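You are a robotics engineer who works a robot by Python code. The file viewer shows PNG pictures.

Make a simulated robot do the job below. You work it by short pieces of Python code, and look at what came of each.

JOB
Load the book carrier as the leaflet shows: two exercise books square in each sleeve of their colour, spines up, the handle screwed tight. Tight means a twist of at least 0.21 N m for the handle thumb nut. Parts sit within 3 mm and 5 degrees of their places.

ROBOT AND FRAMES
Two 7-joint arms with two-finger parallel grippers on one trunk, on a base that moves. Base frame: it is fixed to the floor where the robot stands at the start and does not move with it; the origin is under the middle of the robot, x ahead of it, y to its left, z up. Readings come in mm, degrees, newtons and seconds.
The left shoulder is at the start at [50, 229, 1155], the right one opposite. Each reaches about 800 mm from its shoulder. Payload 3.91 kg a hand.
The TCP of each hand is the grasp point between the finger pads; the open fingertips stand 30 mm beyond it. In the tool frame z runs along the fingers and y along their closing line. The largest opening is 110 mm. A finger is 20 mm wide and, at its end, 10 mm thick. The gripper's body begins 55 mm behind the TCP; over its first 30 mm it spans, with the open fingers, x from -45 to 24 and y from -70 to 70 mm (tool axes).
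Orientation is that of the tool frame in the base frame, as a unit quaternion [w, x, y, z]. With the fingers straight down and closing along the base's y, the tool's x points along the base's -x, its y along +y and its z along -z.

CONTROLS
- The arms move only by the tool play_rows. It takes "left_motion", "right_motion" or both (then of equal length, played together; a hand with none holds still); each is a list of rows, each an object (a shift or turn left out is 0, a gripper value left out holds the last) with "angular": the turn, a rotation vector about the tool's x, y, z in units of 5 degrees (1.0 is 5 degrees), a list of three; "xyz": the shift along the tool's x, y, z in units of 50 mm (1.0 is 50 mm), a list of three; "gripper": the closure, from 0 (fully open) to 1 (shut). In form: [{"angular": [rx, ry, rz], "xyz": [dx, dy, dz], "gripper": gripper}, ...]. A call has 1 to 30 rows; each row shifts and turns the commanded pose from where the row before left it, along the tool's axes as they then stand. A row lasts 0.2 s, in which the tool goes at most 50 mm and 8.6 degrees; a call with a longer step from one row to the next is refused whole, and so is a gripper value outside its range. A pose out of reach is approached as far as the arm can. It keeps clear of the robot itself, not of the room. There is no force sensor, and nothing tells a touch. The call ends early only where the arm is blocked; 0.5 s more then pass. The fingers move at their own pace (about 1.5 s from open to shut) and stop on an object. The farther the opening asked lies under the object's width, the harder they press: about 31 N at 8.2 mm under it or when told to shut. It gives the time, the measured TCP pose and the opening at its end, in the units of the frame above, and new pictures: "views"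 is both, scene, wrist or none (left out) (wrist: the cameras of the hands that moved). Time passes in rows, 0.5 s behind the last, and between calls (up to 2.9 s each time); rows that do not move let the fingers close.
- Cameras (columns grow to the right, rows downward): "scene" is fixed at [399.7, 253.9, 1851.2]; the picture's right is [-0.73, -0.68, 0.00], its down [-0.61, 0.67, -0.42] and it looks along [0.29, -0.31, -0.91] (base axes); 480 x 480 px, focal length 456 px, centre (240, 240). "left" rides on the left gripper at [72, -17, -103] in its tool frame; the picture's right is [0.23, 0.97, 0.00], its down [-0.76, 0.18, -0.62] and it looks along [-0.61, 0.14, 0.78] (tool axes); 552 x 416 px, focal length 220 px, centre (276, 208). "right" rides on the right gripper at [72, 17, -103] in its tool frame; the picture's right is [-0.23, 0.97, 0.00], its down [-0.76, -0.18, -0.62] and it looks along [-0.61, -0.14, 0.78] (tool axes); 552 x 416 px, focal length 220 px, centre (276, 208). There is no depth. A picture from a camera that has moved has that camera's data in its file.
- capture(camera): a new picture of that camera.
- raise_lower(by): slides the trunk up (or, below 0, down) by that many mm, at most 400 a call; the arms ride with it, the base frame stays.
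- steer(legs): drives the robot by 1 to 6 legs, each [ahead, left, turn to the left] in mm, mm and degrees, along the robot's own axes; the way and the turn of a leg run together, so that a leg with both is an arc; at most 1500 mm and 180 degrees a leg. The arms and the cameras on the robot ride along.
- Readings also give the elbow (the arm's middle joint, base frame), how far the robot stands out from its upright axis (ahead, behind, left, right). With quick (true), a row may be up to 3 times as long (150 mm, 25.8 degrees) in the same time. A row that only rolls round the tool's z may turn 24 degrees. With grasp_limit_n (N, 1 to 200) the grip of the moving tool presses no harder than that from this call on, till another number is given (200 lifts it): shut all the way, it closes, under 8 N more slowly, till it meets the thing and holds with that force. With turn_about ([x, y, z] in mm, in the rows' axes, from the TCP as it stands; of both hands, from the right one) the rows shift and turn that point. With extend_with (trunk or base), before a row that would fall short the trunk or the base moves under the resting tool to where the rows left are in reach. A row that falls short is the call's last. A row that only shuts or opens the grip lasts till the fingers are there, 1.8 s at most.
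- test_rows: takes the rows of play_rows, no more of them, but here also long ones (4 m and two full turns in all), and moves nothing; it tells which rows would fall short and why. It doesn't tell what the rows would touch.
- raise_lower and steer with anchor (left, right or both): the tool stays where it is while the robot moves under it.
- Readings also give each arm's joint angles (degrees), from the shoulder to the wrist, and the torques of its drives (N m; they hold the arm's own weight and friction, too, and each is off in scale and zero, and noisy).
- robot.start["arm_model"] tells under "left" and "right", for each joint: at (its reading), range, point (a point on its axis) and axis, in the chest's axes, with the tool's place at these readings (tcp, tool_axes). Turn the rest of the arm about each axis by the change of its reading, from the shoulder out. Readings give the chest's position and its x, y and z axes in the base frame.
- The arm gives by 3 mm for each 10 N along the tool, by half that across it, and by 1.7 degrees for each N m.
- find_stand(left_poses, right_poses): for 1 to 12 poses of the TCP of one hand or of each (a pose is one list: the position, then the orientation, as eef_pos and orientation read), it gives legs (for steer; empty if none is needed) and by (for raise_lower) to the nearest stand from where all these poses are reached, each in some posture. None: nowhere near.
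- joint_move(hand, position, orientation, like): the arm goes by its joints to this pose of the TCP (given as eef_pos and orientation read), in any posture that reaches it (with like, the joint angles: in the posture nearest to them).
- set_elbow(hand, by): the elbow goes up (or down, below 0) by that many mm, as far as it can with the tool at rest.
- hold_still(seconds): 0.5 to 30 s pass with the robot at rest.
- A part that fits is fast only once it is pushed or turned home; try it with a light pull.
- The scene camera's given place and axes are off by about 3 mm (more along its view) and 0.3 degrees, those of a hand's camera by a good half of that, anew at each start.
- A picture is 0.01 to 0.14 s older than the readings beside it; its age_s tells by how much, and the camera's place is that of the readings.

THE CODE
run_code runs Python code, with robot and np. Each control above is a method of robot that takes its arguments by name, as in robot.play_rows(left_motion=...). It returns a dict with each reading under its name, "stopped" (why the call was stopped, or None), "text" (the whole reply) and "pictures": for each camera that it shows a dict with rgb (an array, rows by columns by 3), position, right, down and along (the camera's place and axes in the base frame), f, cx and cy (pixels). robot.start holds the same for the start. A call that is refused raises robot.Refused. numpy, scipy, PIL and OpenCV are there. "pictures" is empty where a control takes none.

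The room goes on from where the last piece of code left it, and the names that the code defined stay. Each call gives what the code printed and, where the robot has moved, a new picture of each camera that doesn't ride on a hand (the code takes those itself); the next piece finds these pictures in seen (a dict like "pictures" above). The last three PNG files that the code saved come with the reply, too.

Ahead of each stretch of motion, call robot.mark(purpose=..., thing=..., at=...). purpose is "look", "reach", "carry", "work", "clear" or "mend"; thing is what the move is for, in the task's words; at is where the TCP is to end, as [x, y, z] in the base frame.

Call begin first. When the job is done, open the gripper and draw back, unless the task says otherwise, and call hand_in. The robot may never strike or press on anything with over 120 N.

Request:
begin()

```text
The code runs in /workdir/runs/start0.
time: 0.0
left_eef_pos: [388.6, 152.3, 1151.1]
left_orientation: [-0.001, 0.0, 1.0, 0.0]
left_grip_width: 110.0
left_joint angles: [107.6, 40.2, -76.1, 107.5, -68.5, 109.2, -107.4]
left_joint torques: [12.76, 1.45, 4.84, -2.28, -0.14, 0.08, 0.09]
left_elbow: [285.3, 415.3, 1235.1]
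right_eef_pos: [374.0, -184.1, 1067.3]
right_orientation: [0.001, -0.001, 1.0, 0.0]
right_grip_width: 110.0
right_joint angles: [80.5, 45.4, -58.0, 119.4, -83.2, 115.2, -106.4]
right_joint torques: [10.98, 1.52, 4.96, -0.27, 0.02, 0.17, 0.01]
right_elbow: [276.3, -436.4, 1126.1]
trunk travel left (down, up): [-375.0, 128.0]
robot x, y, heading: [3.5, 2.6, 0.1]
stands out: [433.0, 295.0, 479.0, 507.0]
chest position: [-0.3, 0.1, 1155.4]
chest axes: [[1.0, 0.0, 0.0], [0.0, 1.0, 0.0], [0.0, 0.0, 1.0]]
at 0 s; pictures: scene
```

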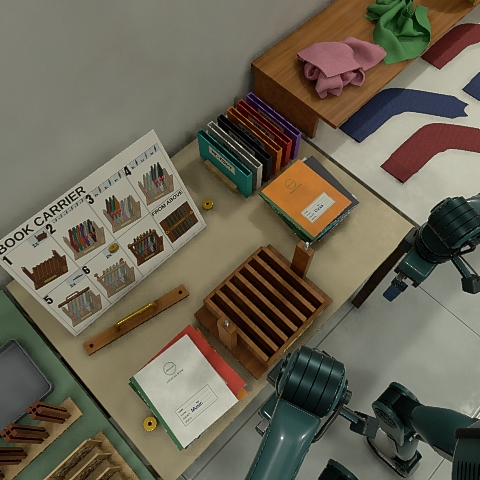

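```python
import os, json
from PIL import Image
print({k:v for k,v in robot.start.items() if k not in ('pictures','text')})
p=robot.start['pictures']
for k,v in p.items(): print(k,{a:b for a,b in v.items() if a!='rgb'})
def save(im,name,s=1):
    I=Image.fromarray(im)
    if s!=1: I=I.resize((int(I.width*s),int(I.height*s)),Image.LANCZOS)
    I.save(name)
sc=p['scene']
save(sc['rgb'],'scene0.png',3)
L=robot.capture(camera='left'); R=robot.capture(camera='right')
print(L.keys())
save(L['pictures']['left']['rgb'],'l0.png',2);save(R['pictures']['right']['rgb'],'r0.png',2)
print({a:b for a,b in L['pictures']['left'].items() if a!='rgb'})
print(os.getcwd(),os.listdir('.'))
```

```text
{'stopped': None, 'time': 0.0, 'left_eef_pos': [388.6, 152.3, 1151.1], 'left_orientation': [-0.001, 0.0, 1.0, 0.0], 'left_grip_width': 110.0, 'left_joint angles': [107.6, 40.2, -76.1, 107.5, -68.5, 109.2, -107.4], 'left_joint torques': [12.76, 1.45, 4.84, -2.28, -0.14, 0.08, 0.09], 'left_elbow': [285.3, 415.3, 1235.1], 'right_eef_pos': [374.0, -184.1, 1067.3], 'right_orientation': [0.001, -0.001, 1.0, 0.0], 'right_grip_width': 110.0, 'right_joint angles': [80.5, 45.4, -58.0, 119.4, -83.2, 115.2, -106.4], 'right_joint torques': [10.98, 1.52, 4.96, -0.27, 0.02, 0.17, 0.01], 'right_elbow': [276.3, -436.4, 1126.1], 'trunk travel left (down, up)': [-375.0, 128.0], 'robot x, y, heading': [3.5, 2.6, 0.1], 'stands out': [433.0, 295.0, 479.0, 507.0], 'chest position': [-0.3, 0.1, 1155.4], 'chest axes': [[1.0, 0.0, 0.0], [0.0, 1.0, 0.0], [0.0, 0.0, 1.0]], 'arm_model': {'left': {'at': [107.61, 40.22, -76.12, 107.48, -68.53, 109.21, -107.35], 'range': [[-66.0, 170.0], [-23.0, 147.0], [-147.0, 147.0], [2.0, 144.0], [-164.0, 164.0], [-115.0, 115.0], [-172.0, 172.0]], 'point': [[50.0, 164.6, 0.0], [50.0, 229.0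, 0.0], [117.7, 289.1, 21.5], [286.1, 414.4, 80.0], [330.2, 335.7, 118.5], [387.8, 152.0, 185.8], [387.8, 151.9, 130.8]], 'axis': [[0.0, -1.0, 0.0], [-0.3025, 0.0, 0.9531], [-0.7277, -0.6458, -0.231], [0.4413, -0.1832, -0.8784], [-0.2822, 0.901, -0.3296], [0.9542, 0.2991, 0.0005], [-0.0006, 0.0004, 1.0]], 'slides': [False, False, False, False, False, False, False], 'tcp': [387.9, 151.9, -4.2], 'tool_axes': [[-1.0, -0.0008, -0.0006], [-0.0008, 1.0, -0.0004], [0.0006, -0.0004, -1.0]]}, 'right': {'at': [80.54, 45.38, -58.04, 119.37, -83.22, 115.16, -106.37], 'range': [[-66.0, 170.0], [-23.0, 147.0], [-147.0, 147.0], [2.0, 144.0], [-164.0, 164.0], [-115.0, 115.0], [-172.0, 172.0]], 'point': [[50.0, -164.6, 0.0], [50.0, -229.0, 0.0], [114.4, -295.2, -10.7], [278.4, -437.7, -27.3], [321.7, -360.9, 15.6], [373.8, -183.8, 102.4], [373.8, -183.8, 47.4]], 'axis': [[0.0, -1.0, 0.0], [-0.1643, 0.0, -0.9864], [0.6929, -0.7118, -0.1154], [-0.2322, -0.3719, 0.8988], [0.2551, 0.8684, 0.4252], [-0.9595, 0.2819, 0.0001], [0.0, 0.0001, -1.0]], 'slides': [False, False, False, False, False, False, False], 'tcp': [373.7, -183.8, -87.6], 'tool_axes': [[-1.0, 0.0001, 0.0], [0.0001, 1.0, 0.0001], [0.0, 0.0001, -1.0]]}}}
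scene {'position': array([ 399.7,  253.9, 1851.2]), 'right': array([-0.7347, -0.6784,  0.    ]), 'down': array([-0.6144,  0.6653, -0.4242]), 'along': array([ 0.2878, -0.3117, -0.9056]), 'f': 456.2, 'cx': 240.0, 'cy': 240.0, 'age_s': 0.078}
right {'position': array([ 300.3, -167.3, 1170.7]), 'right': array([2.266e-01, 9.740e-01, 8.000e-04]), 'down': array([ 0.7615, -0.1776,  0.6234]), 'along': array([ 0.6073, -0.1407, -0.7819]), 'f': 220.2, 'cx': 276.0, 'cy': 208.0, 'age_s': 0.043}
left {'position': array([ 316.1,  135.2, 1254.7]), 'right': array([-2.298e-01,  9.733e-01, -4.000e-04]), 'down': array([0.761 , 0.18  , 0.6234]), 'along': array([ 0.6068,  0.1429, -0.7819]), 'f': 220.2, 'cx': 276.0, 'cy': 208.0, 'age_s': 0.049}
dict_keys(['stopped', 'text', 'taken', 'pictures'])
{'position': array([ 316.1,  135.2, 1254.7]), 'right': array([-2.298e-01,  9.733e-01, -4.000e-04]), 'down': array([0.761 , 0.18  , 0.6234]), 'along': array([ 0.6068,  0.1429, -0.7819]), 'f': 220.2, 'cx': 276.0, 'cy': 208.0, 'age_s': 0.049}
/workdir/runs/start0 ['now.json', '.link', '.new', '.mark', '.shown', 'l0.png', 'scene0.png', 'printed.txt', 'pics', 'r0.png']
at 0 s; pictures: scene0.png, l0.png, r0.png
```

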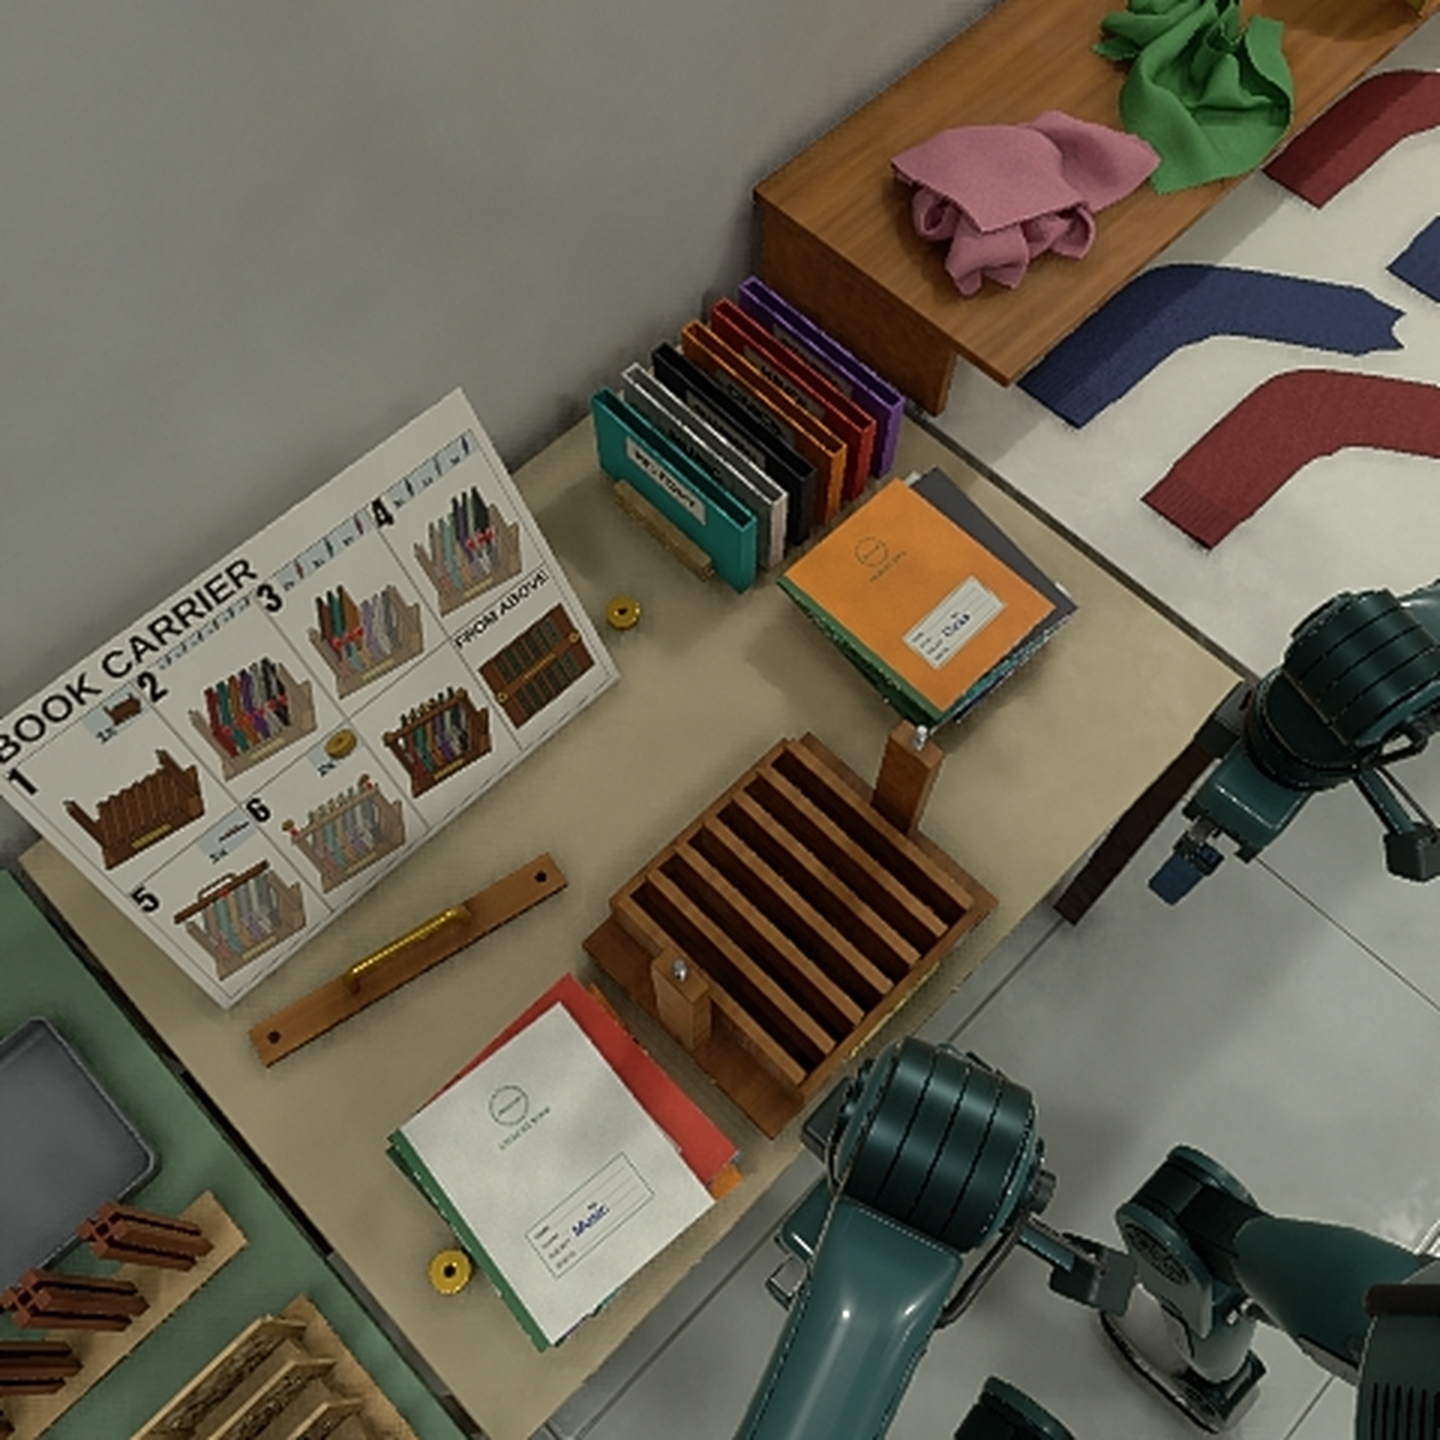

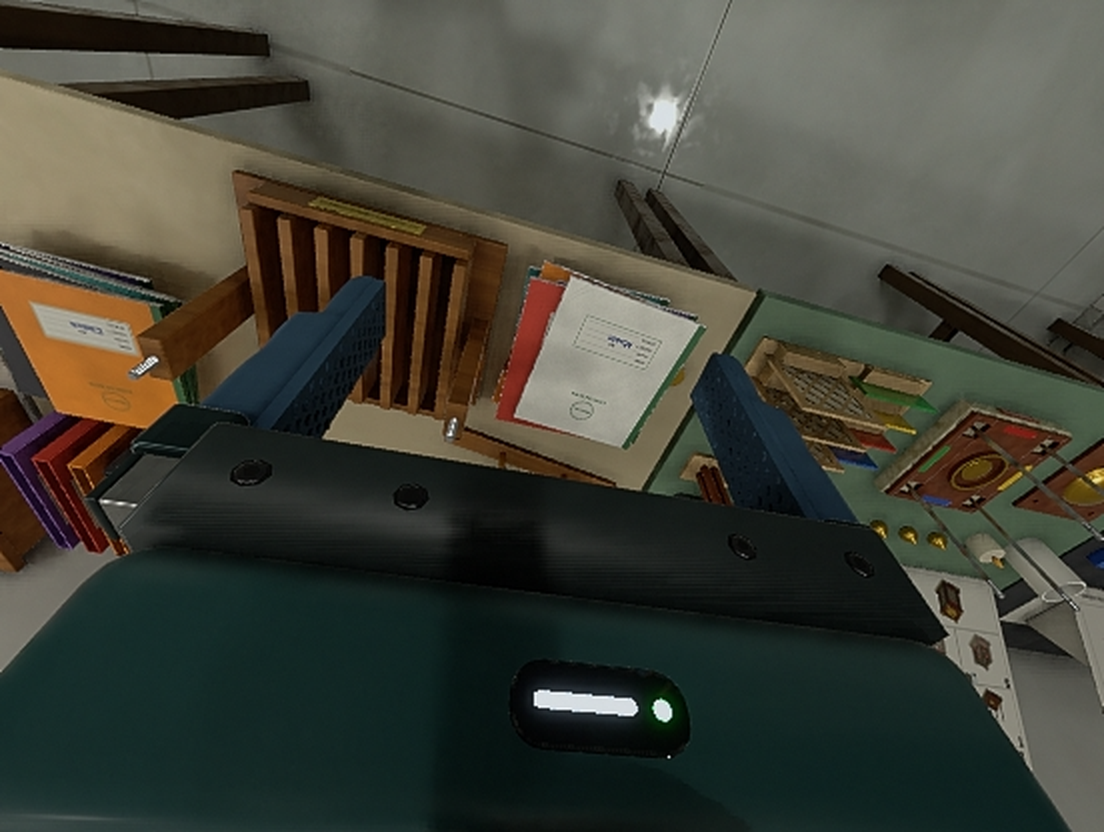

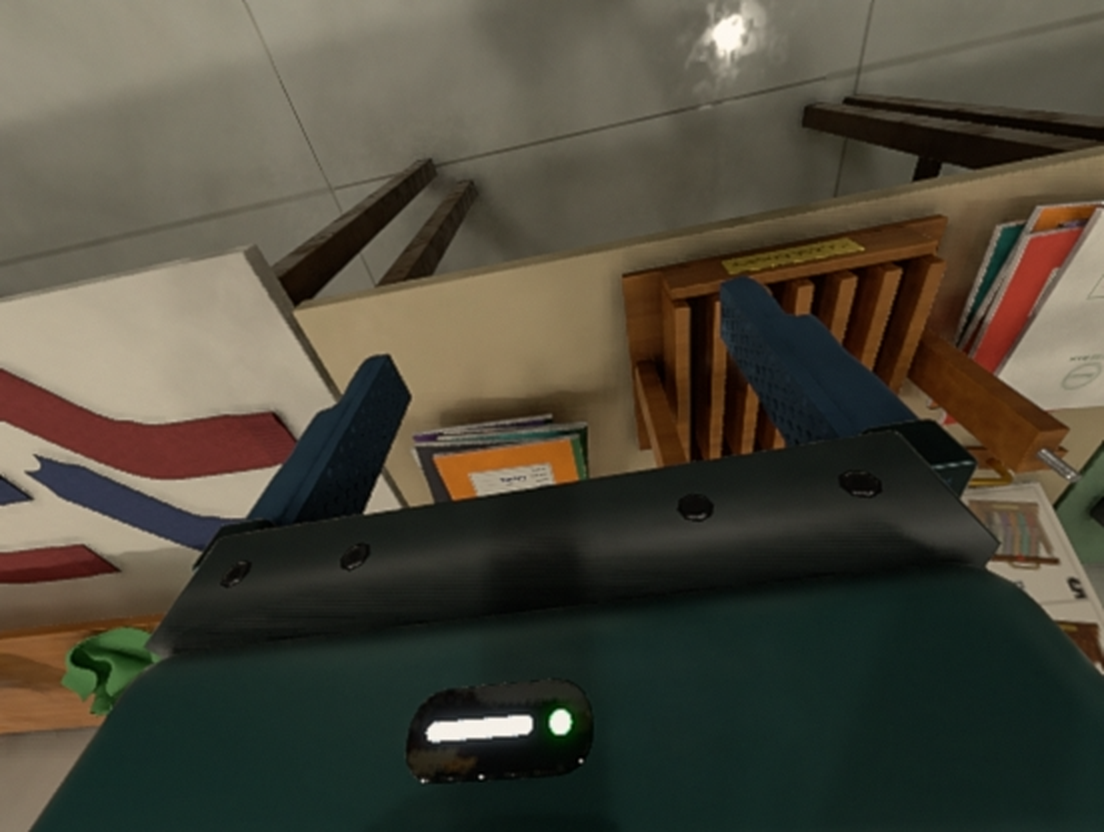

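```python
import cv2
ims=[robot.capture(camera='scene')['pictures']['scene']['rgb'].astype(float) for i in range(6)]
print([np.abs(i-ims[0]).mean() for i in ims])
avg=np.mean(ims,0).astype(np.uint8)
scavg=avg
src=np.float32([[-14/3,725/3],[460/3,388/3],[621/3,677/3],[228/3,1008/3]])
src=np.float32([[-42/3,748/3],[460/3,388/3],[621/3,677/3],[228/3,1008/3]])-0.33
dst=np.float32([[0,0],[1500,0],[1500,1000],[0,1000]])
H=cv2.getPerspectiveTransform(src,dst)
w=cv2.warpPerspective(avg,H,(1500,1000),flags=cv2.INTER_CUBIC)
save(w,'leaf.png')
save(avg[80:260,180:380],'c1.png',7)
save(avg[230:470,60:350],'c2.png',5)
```

```text
[np.float64(0.0), np.float64(0.8229152199074075), np.float64(0.8244068287037037), np.float64(0.8240798611111111), np.float64(0.8232986111111111), np.float64(0.8219704861111111)]
at 0 s; pictures: leaf.png, c1.png, c2.png
```

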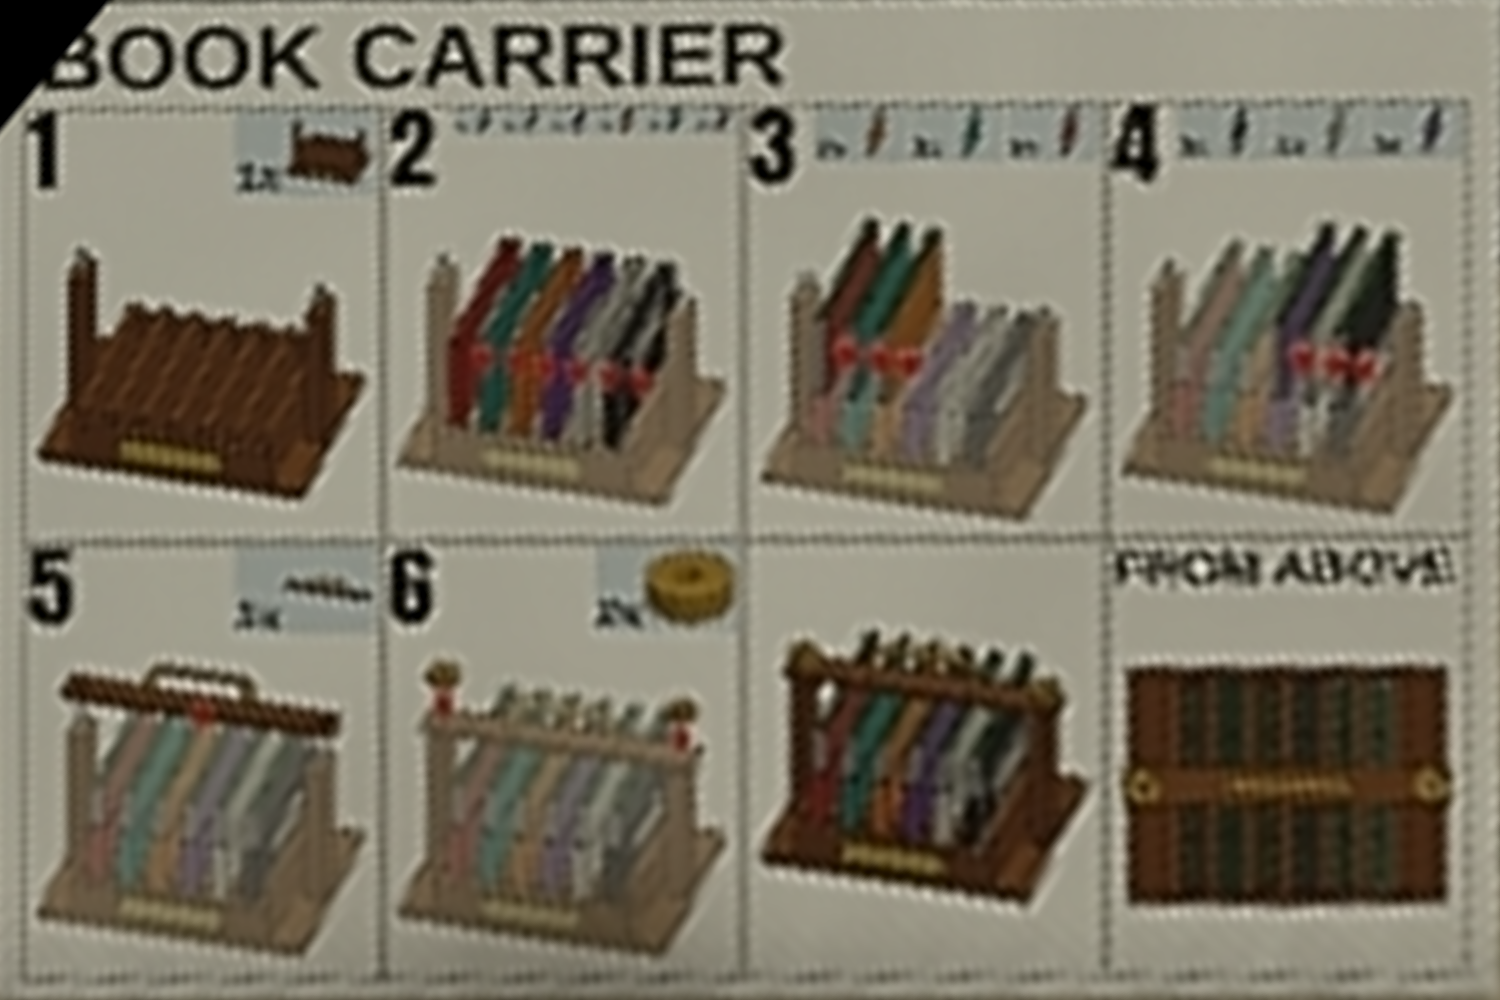

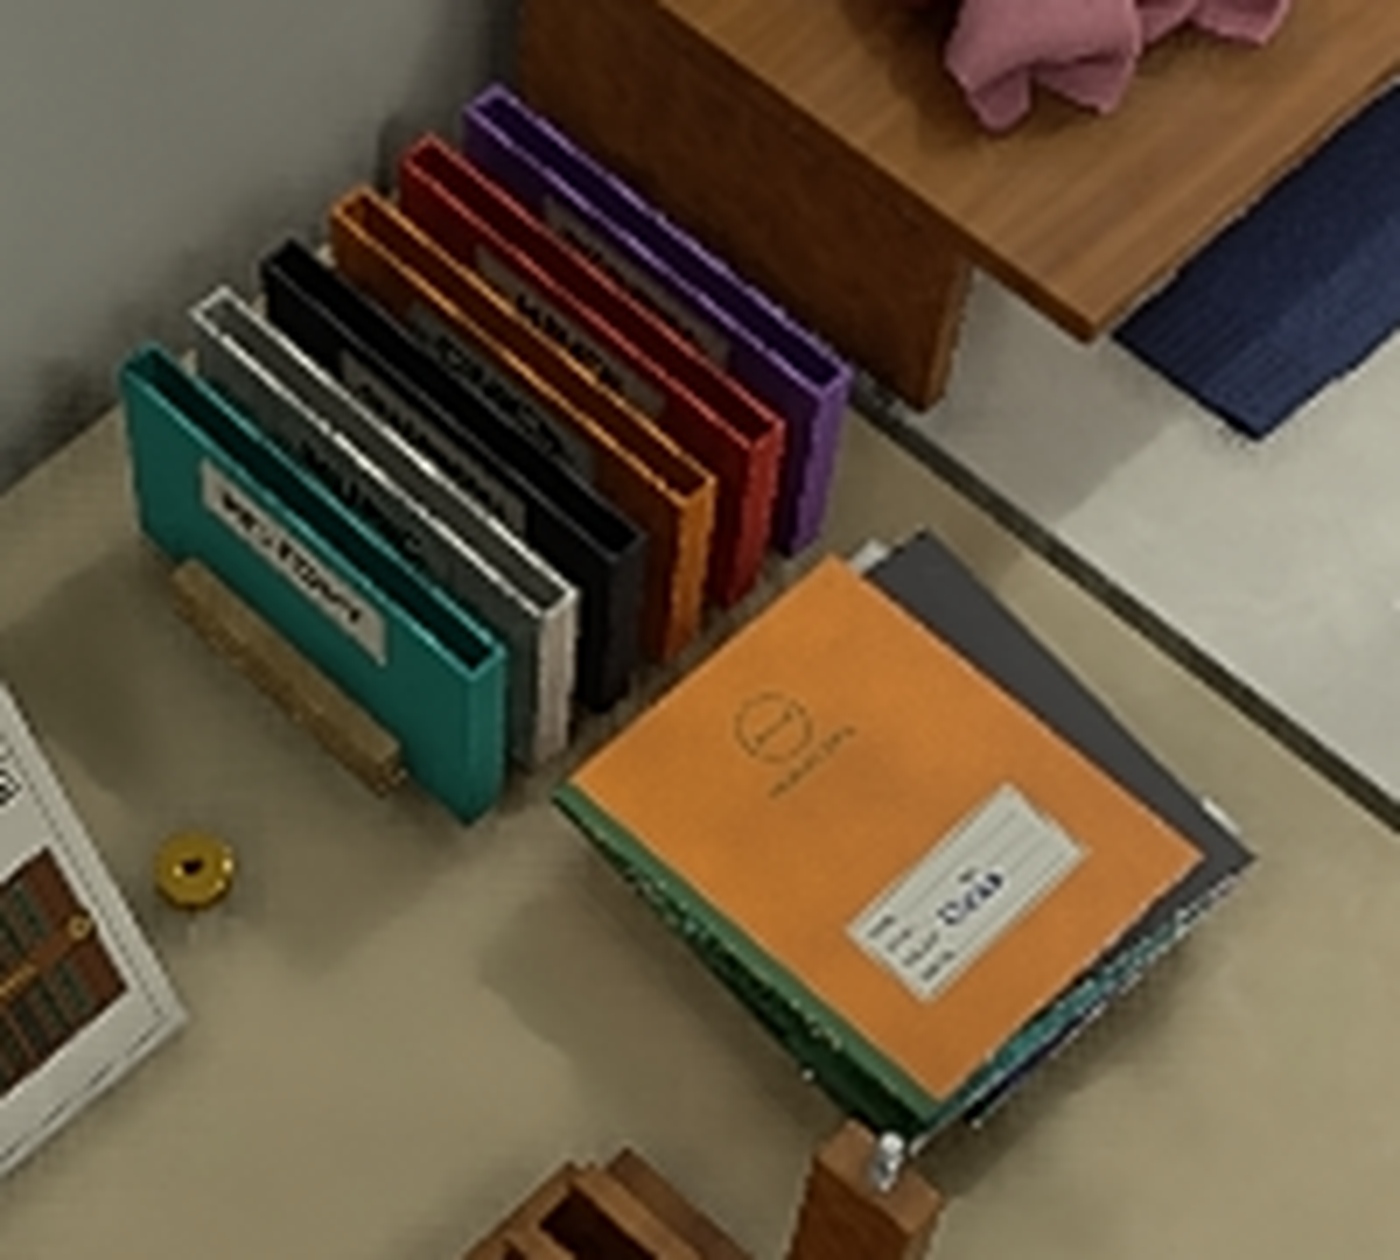

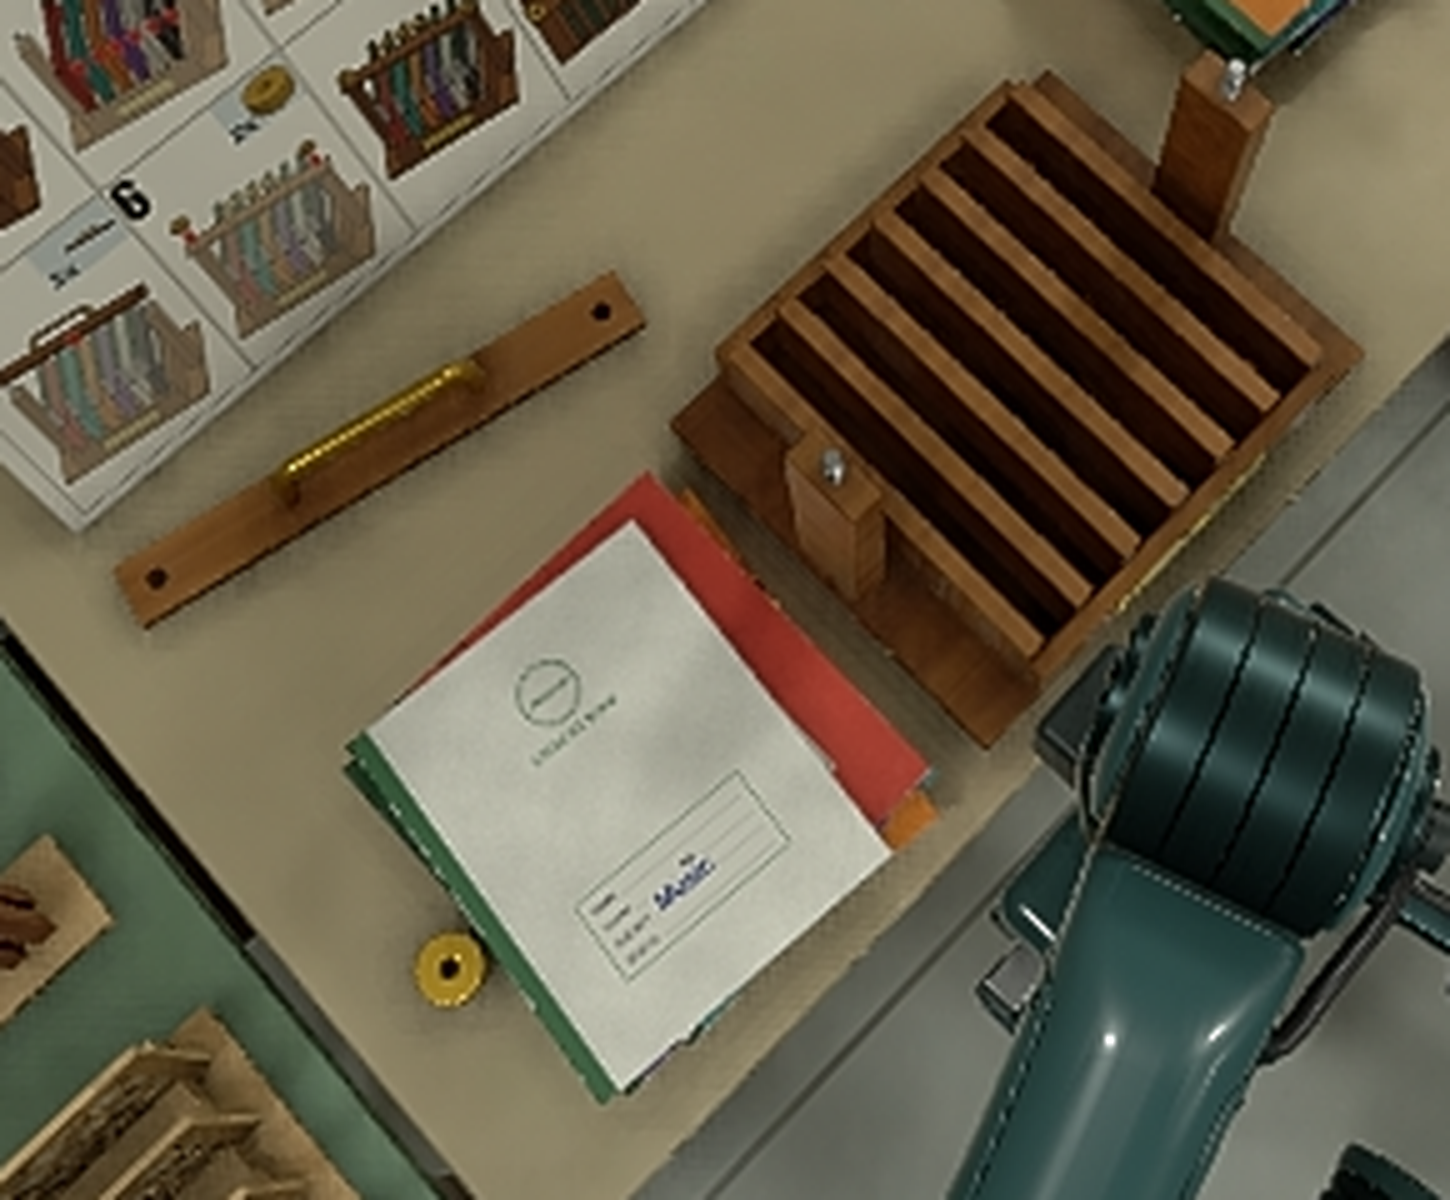

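```python
def cap(c,n=4):
    ps=[robot.capture(camera=c)['pictures'][c] for i in range(n)]
    p=dict(ps[0]); p['rgb']=np.mean([q['rgb'].astype(float) for q in ps],0).round().astype(np.uint8)
    return p
S0=cap('scene');L0=cap('left');R0=cap('right')
from PIL import ImageDraw
def crop(p,x0,y0,x1,y1,s,name,grid=20,pts=None,gamma=1.0,lines=None):
    im=p['rgb'] if isinstance(p,dict) else p
    if gamma!=1.0: im=(255*(im/255.)**gamma).astype(np.uint8)
    I=Image.fromarray(im).crop((x0,y0,x1,y1)).resize((int((x1-x0)*s),int((y1-y0)*s)),Image.BICUBIC)
    d=ImageDraw.Draw(I)
    if grid:
        for x in range((x0//grid+1)*grid,x1,grid):
            d.line([((x-x0)*s,0),((x-x0)*s,8)],fill=(255,255,0)); d.text(((x-x0)*s+2,8),str(x),fill=(255,255,0))
        for y in range((y0//grid+1)*grid,y1,grid):
            d.line([(0,(y-y0)*s),(8,(y-y0)*s)],fill=(255,255,0)); d.text((10,(y-y0)*s-5),str(y),fill=(255,255,0))
    if pts is not None:
        for q in pts:
            u,v=(proj(p,q) if len(q)==3 else q)
            u=(u-x0)*s;v=(v-y0)*s
            d.line([(u-5,v),(u+5,v)],fill=(0,255,255));d.line([(u,v-5),(u,v+5)],fill=(0,255,255))
    if lines is not None:
        for ln in lines:
            uv=[proj(p,q) for q in ln]
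            d.line([((u-x0)*s,(v-y0)*s) for u,v in uv],fill=(0,255,255),width=1)
    I.save(name)
# continuous pixel coords: pixel i spans [i,i+1]
def proj(p,X):
    d=np.array(X,float)-p['position']
    z=d@p['along']
    return np.array([p['cx']+p['f']*(d@p['right'])/z,p['cy']+p['f']*(d@p['down'])/z])
def ray(p,u,v):
    d=p['along']+p['right']*(u-p['cx'])/p['f']+p['down']*(v-p['cy'])/p['f']
    return d/np.linalg.norm(d)
def onz(p,u,v,z):
    d=ray(p,u,v); return p['position']+d*(z-p['position'][2])/d[2]
def tri(obs):
    A=np.zeros((3,3));b=np.zeros(3)
    for p,u,v in obs:
        d=ray(p,u,v);M=np.eye(3)-np.outer(d,d);A+=M;b+=M@p['position']
    X=np.linalg.solve(A,b)
    return X,[np.round(proj(p,X)-[u,v],1) for p,u,v in obs]
np.set_printoptions(precision=1,suppress=True,linewidth=150)
crop(L0,0,70,200,290,7,'a.png',gamma=0.7)
crop(L0,200,90,400,270,7,'b.png',gamma=0.7)
crop(R0,300,80,552,260,6,'c.png',gamma=0.7)
```

```text
at 0 s; pictures: a.png, b.png, c.png
```

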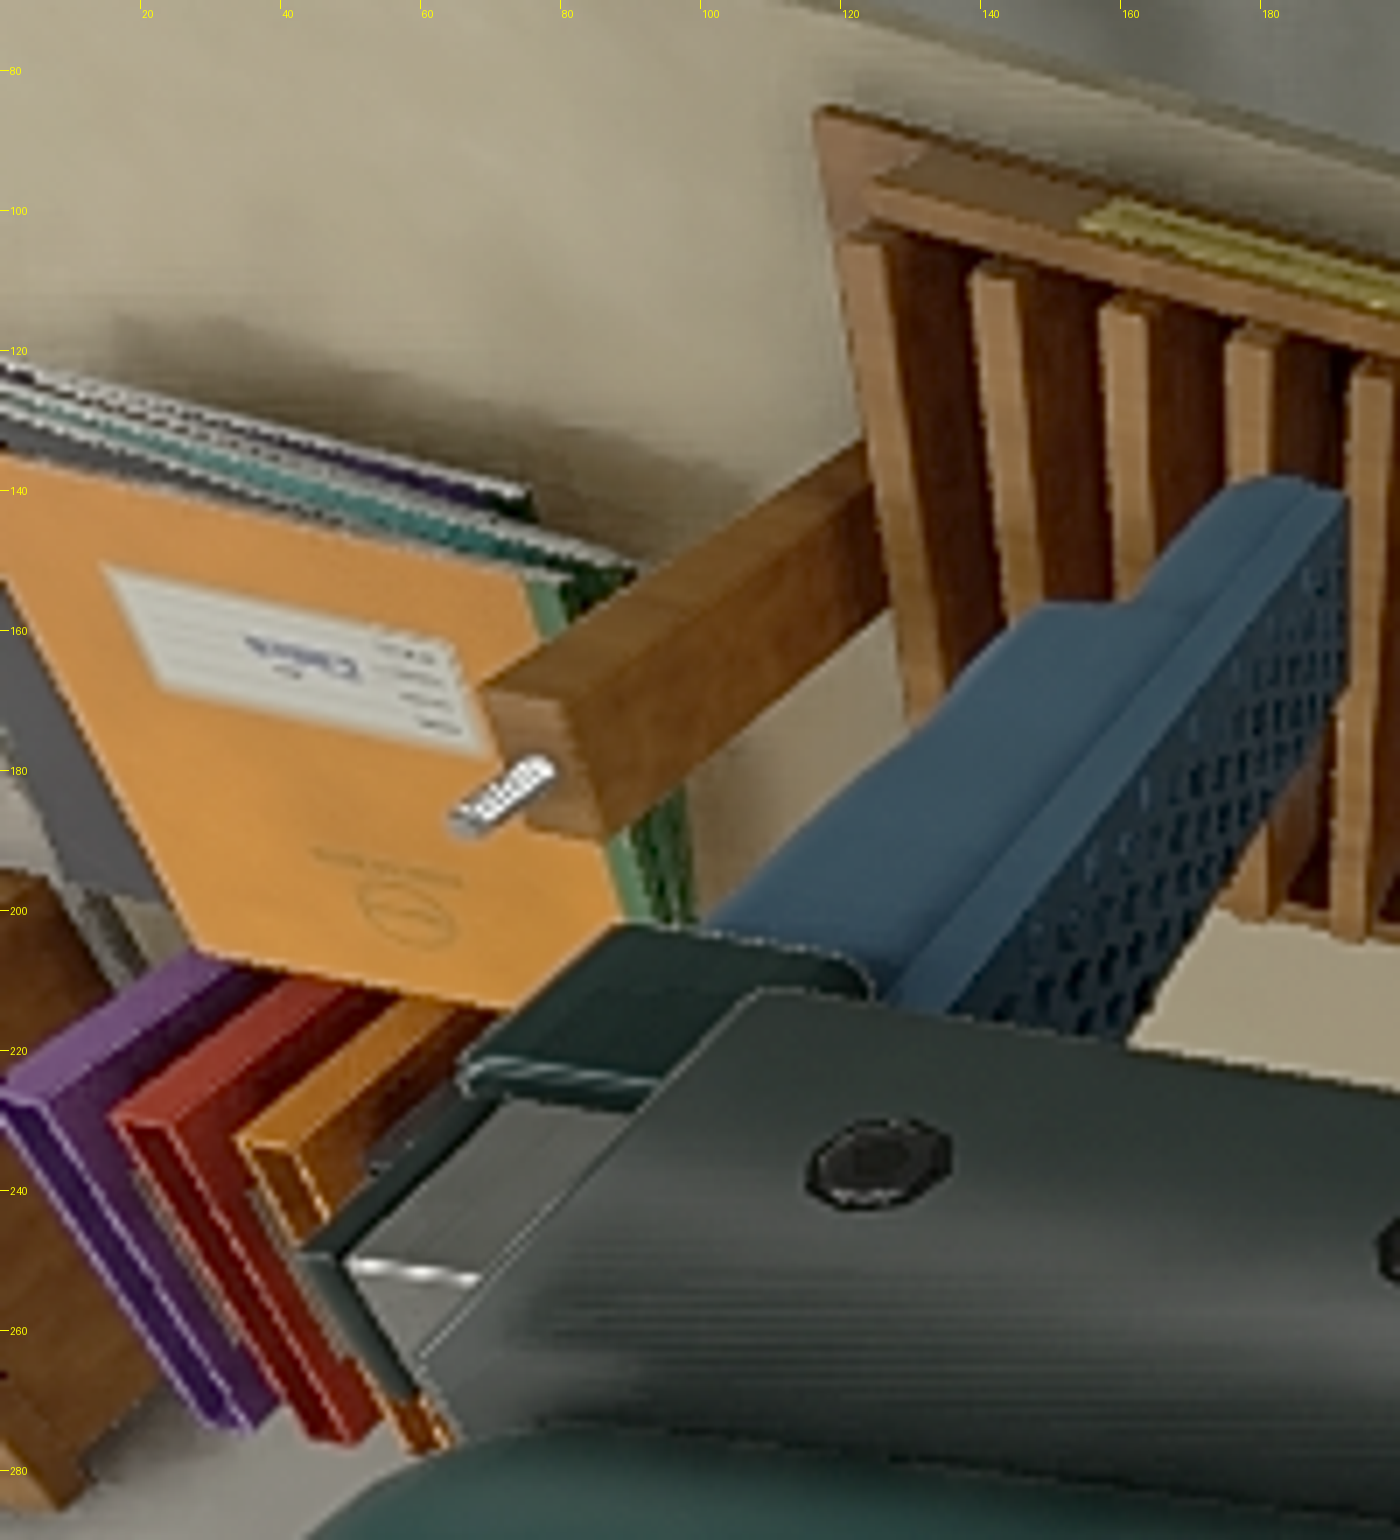

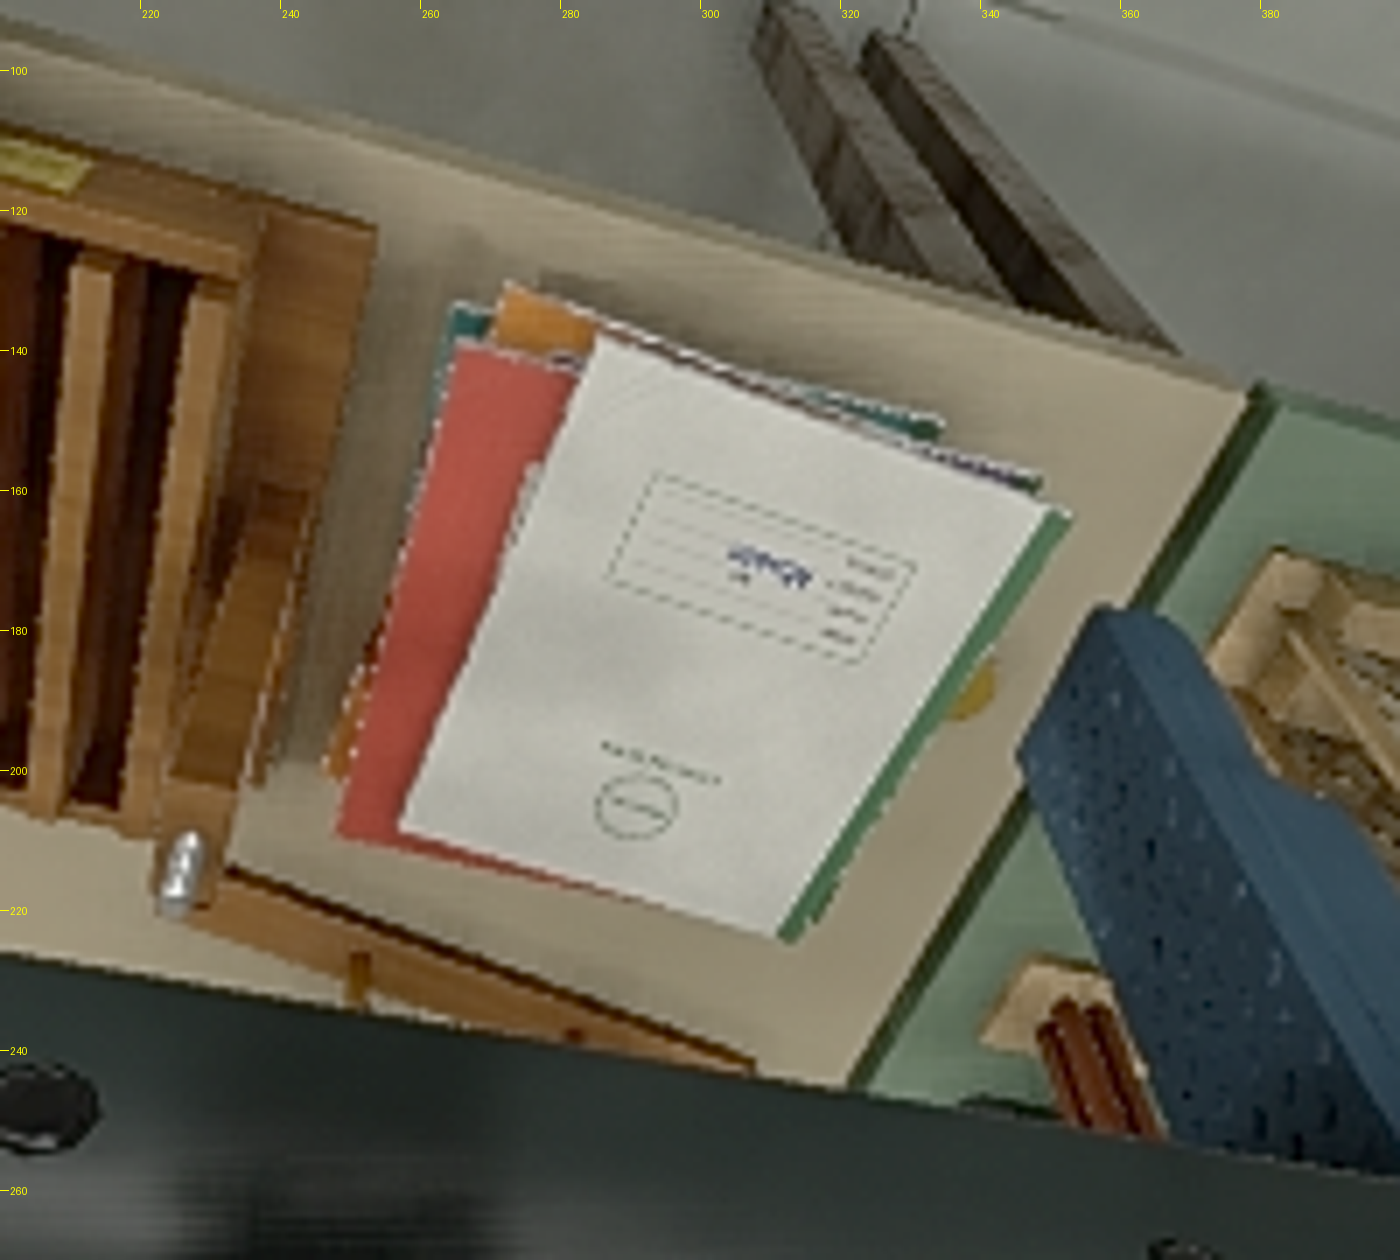

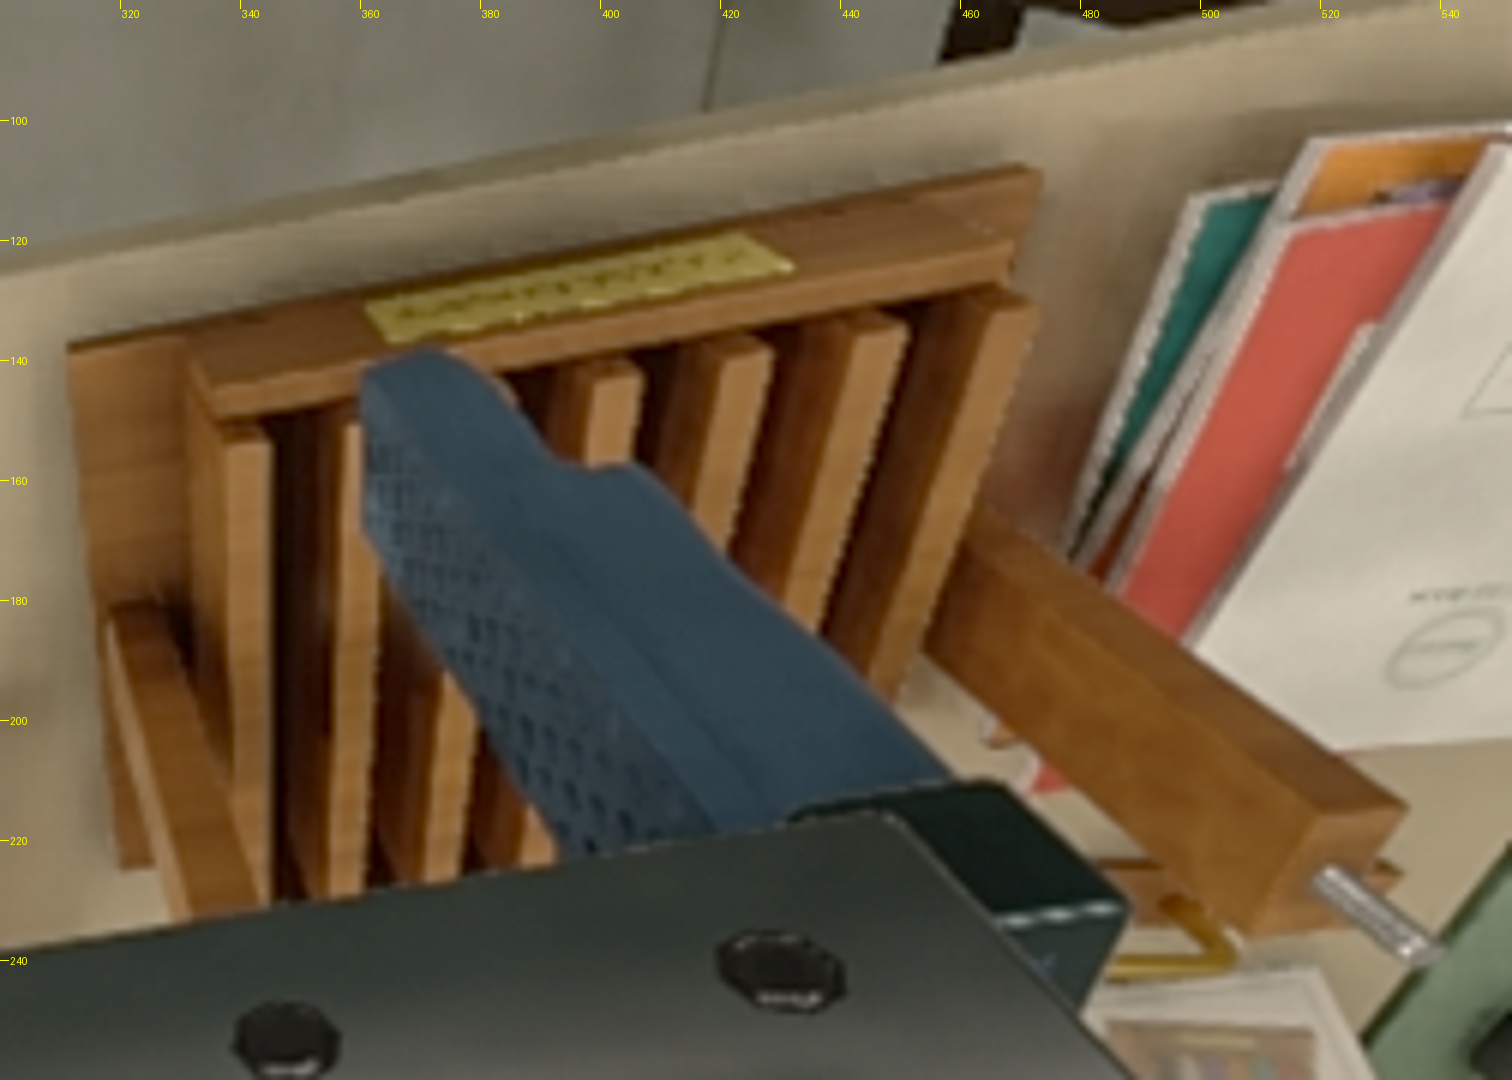

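```python
crop(S0,180,230,345,390,9,'a.png',grid=10,gamma=0.7)
crop(R0,190,180,310,260,11,'b.png',grid=10,gamma=0.7)
crop(S0,115,315,260,460,10,'c.png',grid=10,gamma=0.7)
```

```text
at 0 s; pictures: a.png, b.png, c.png
```

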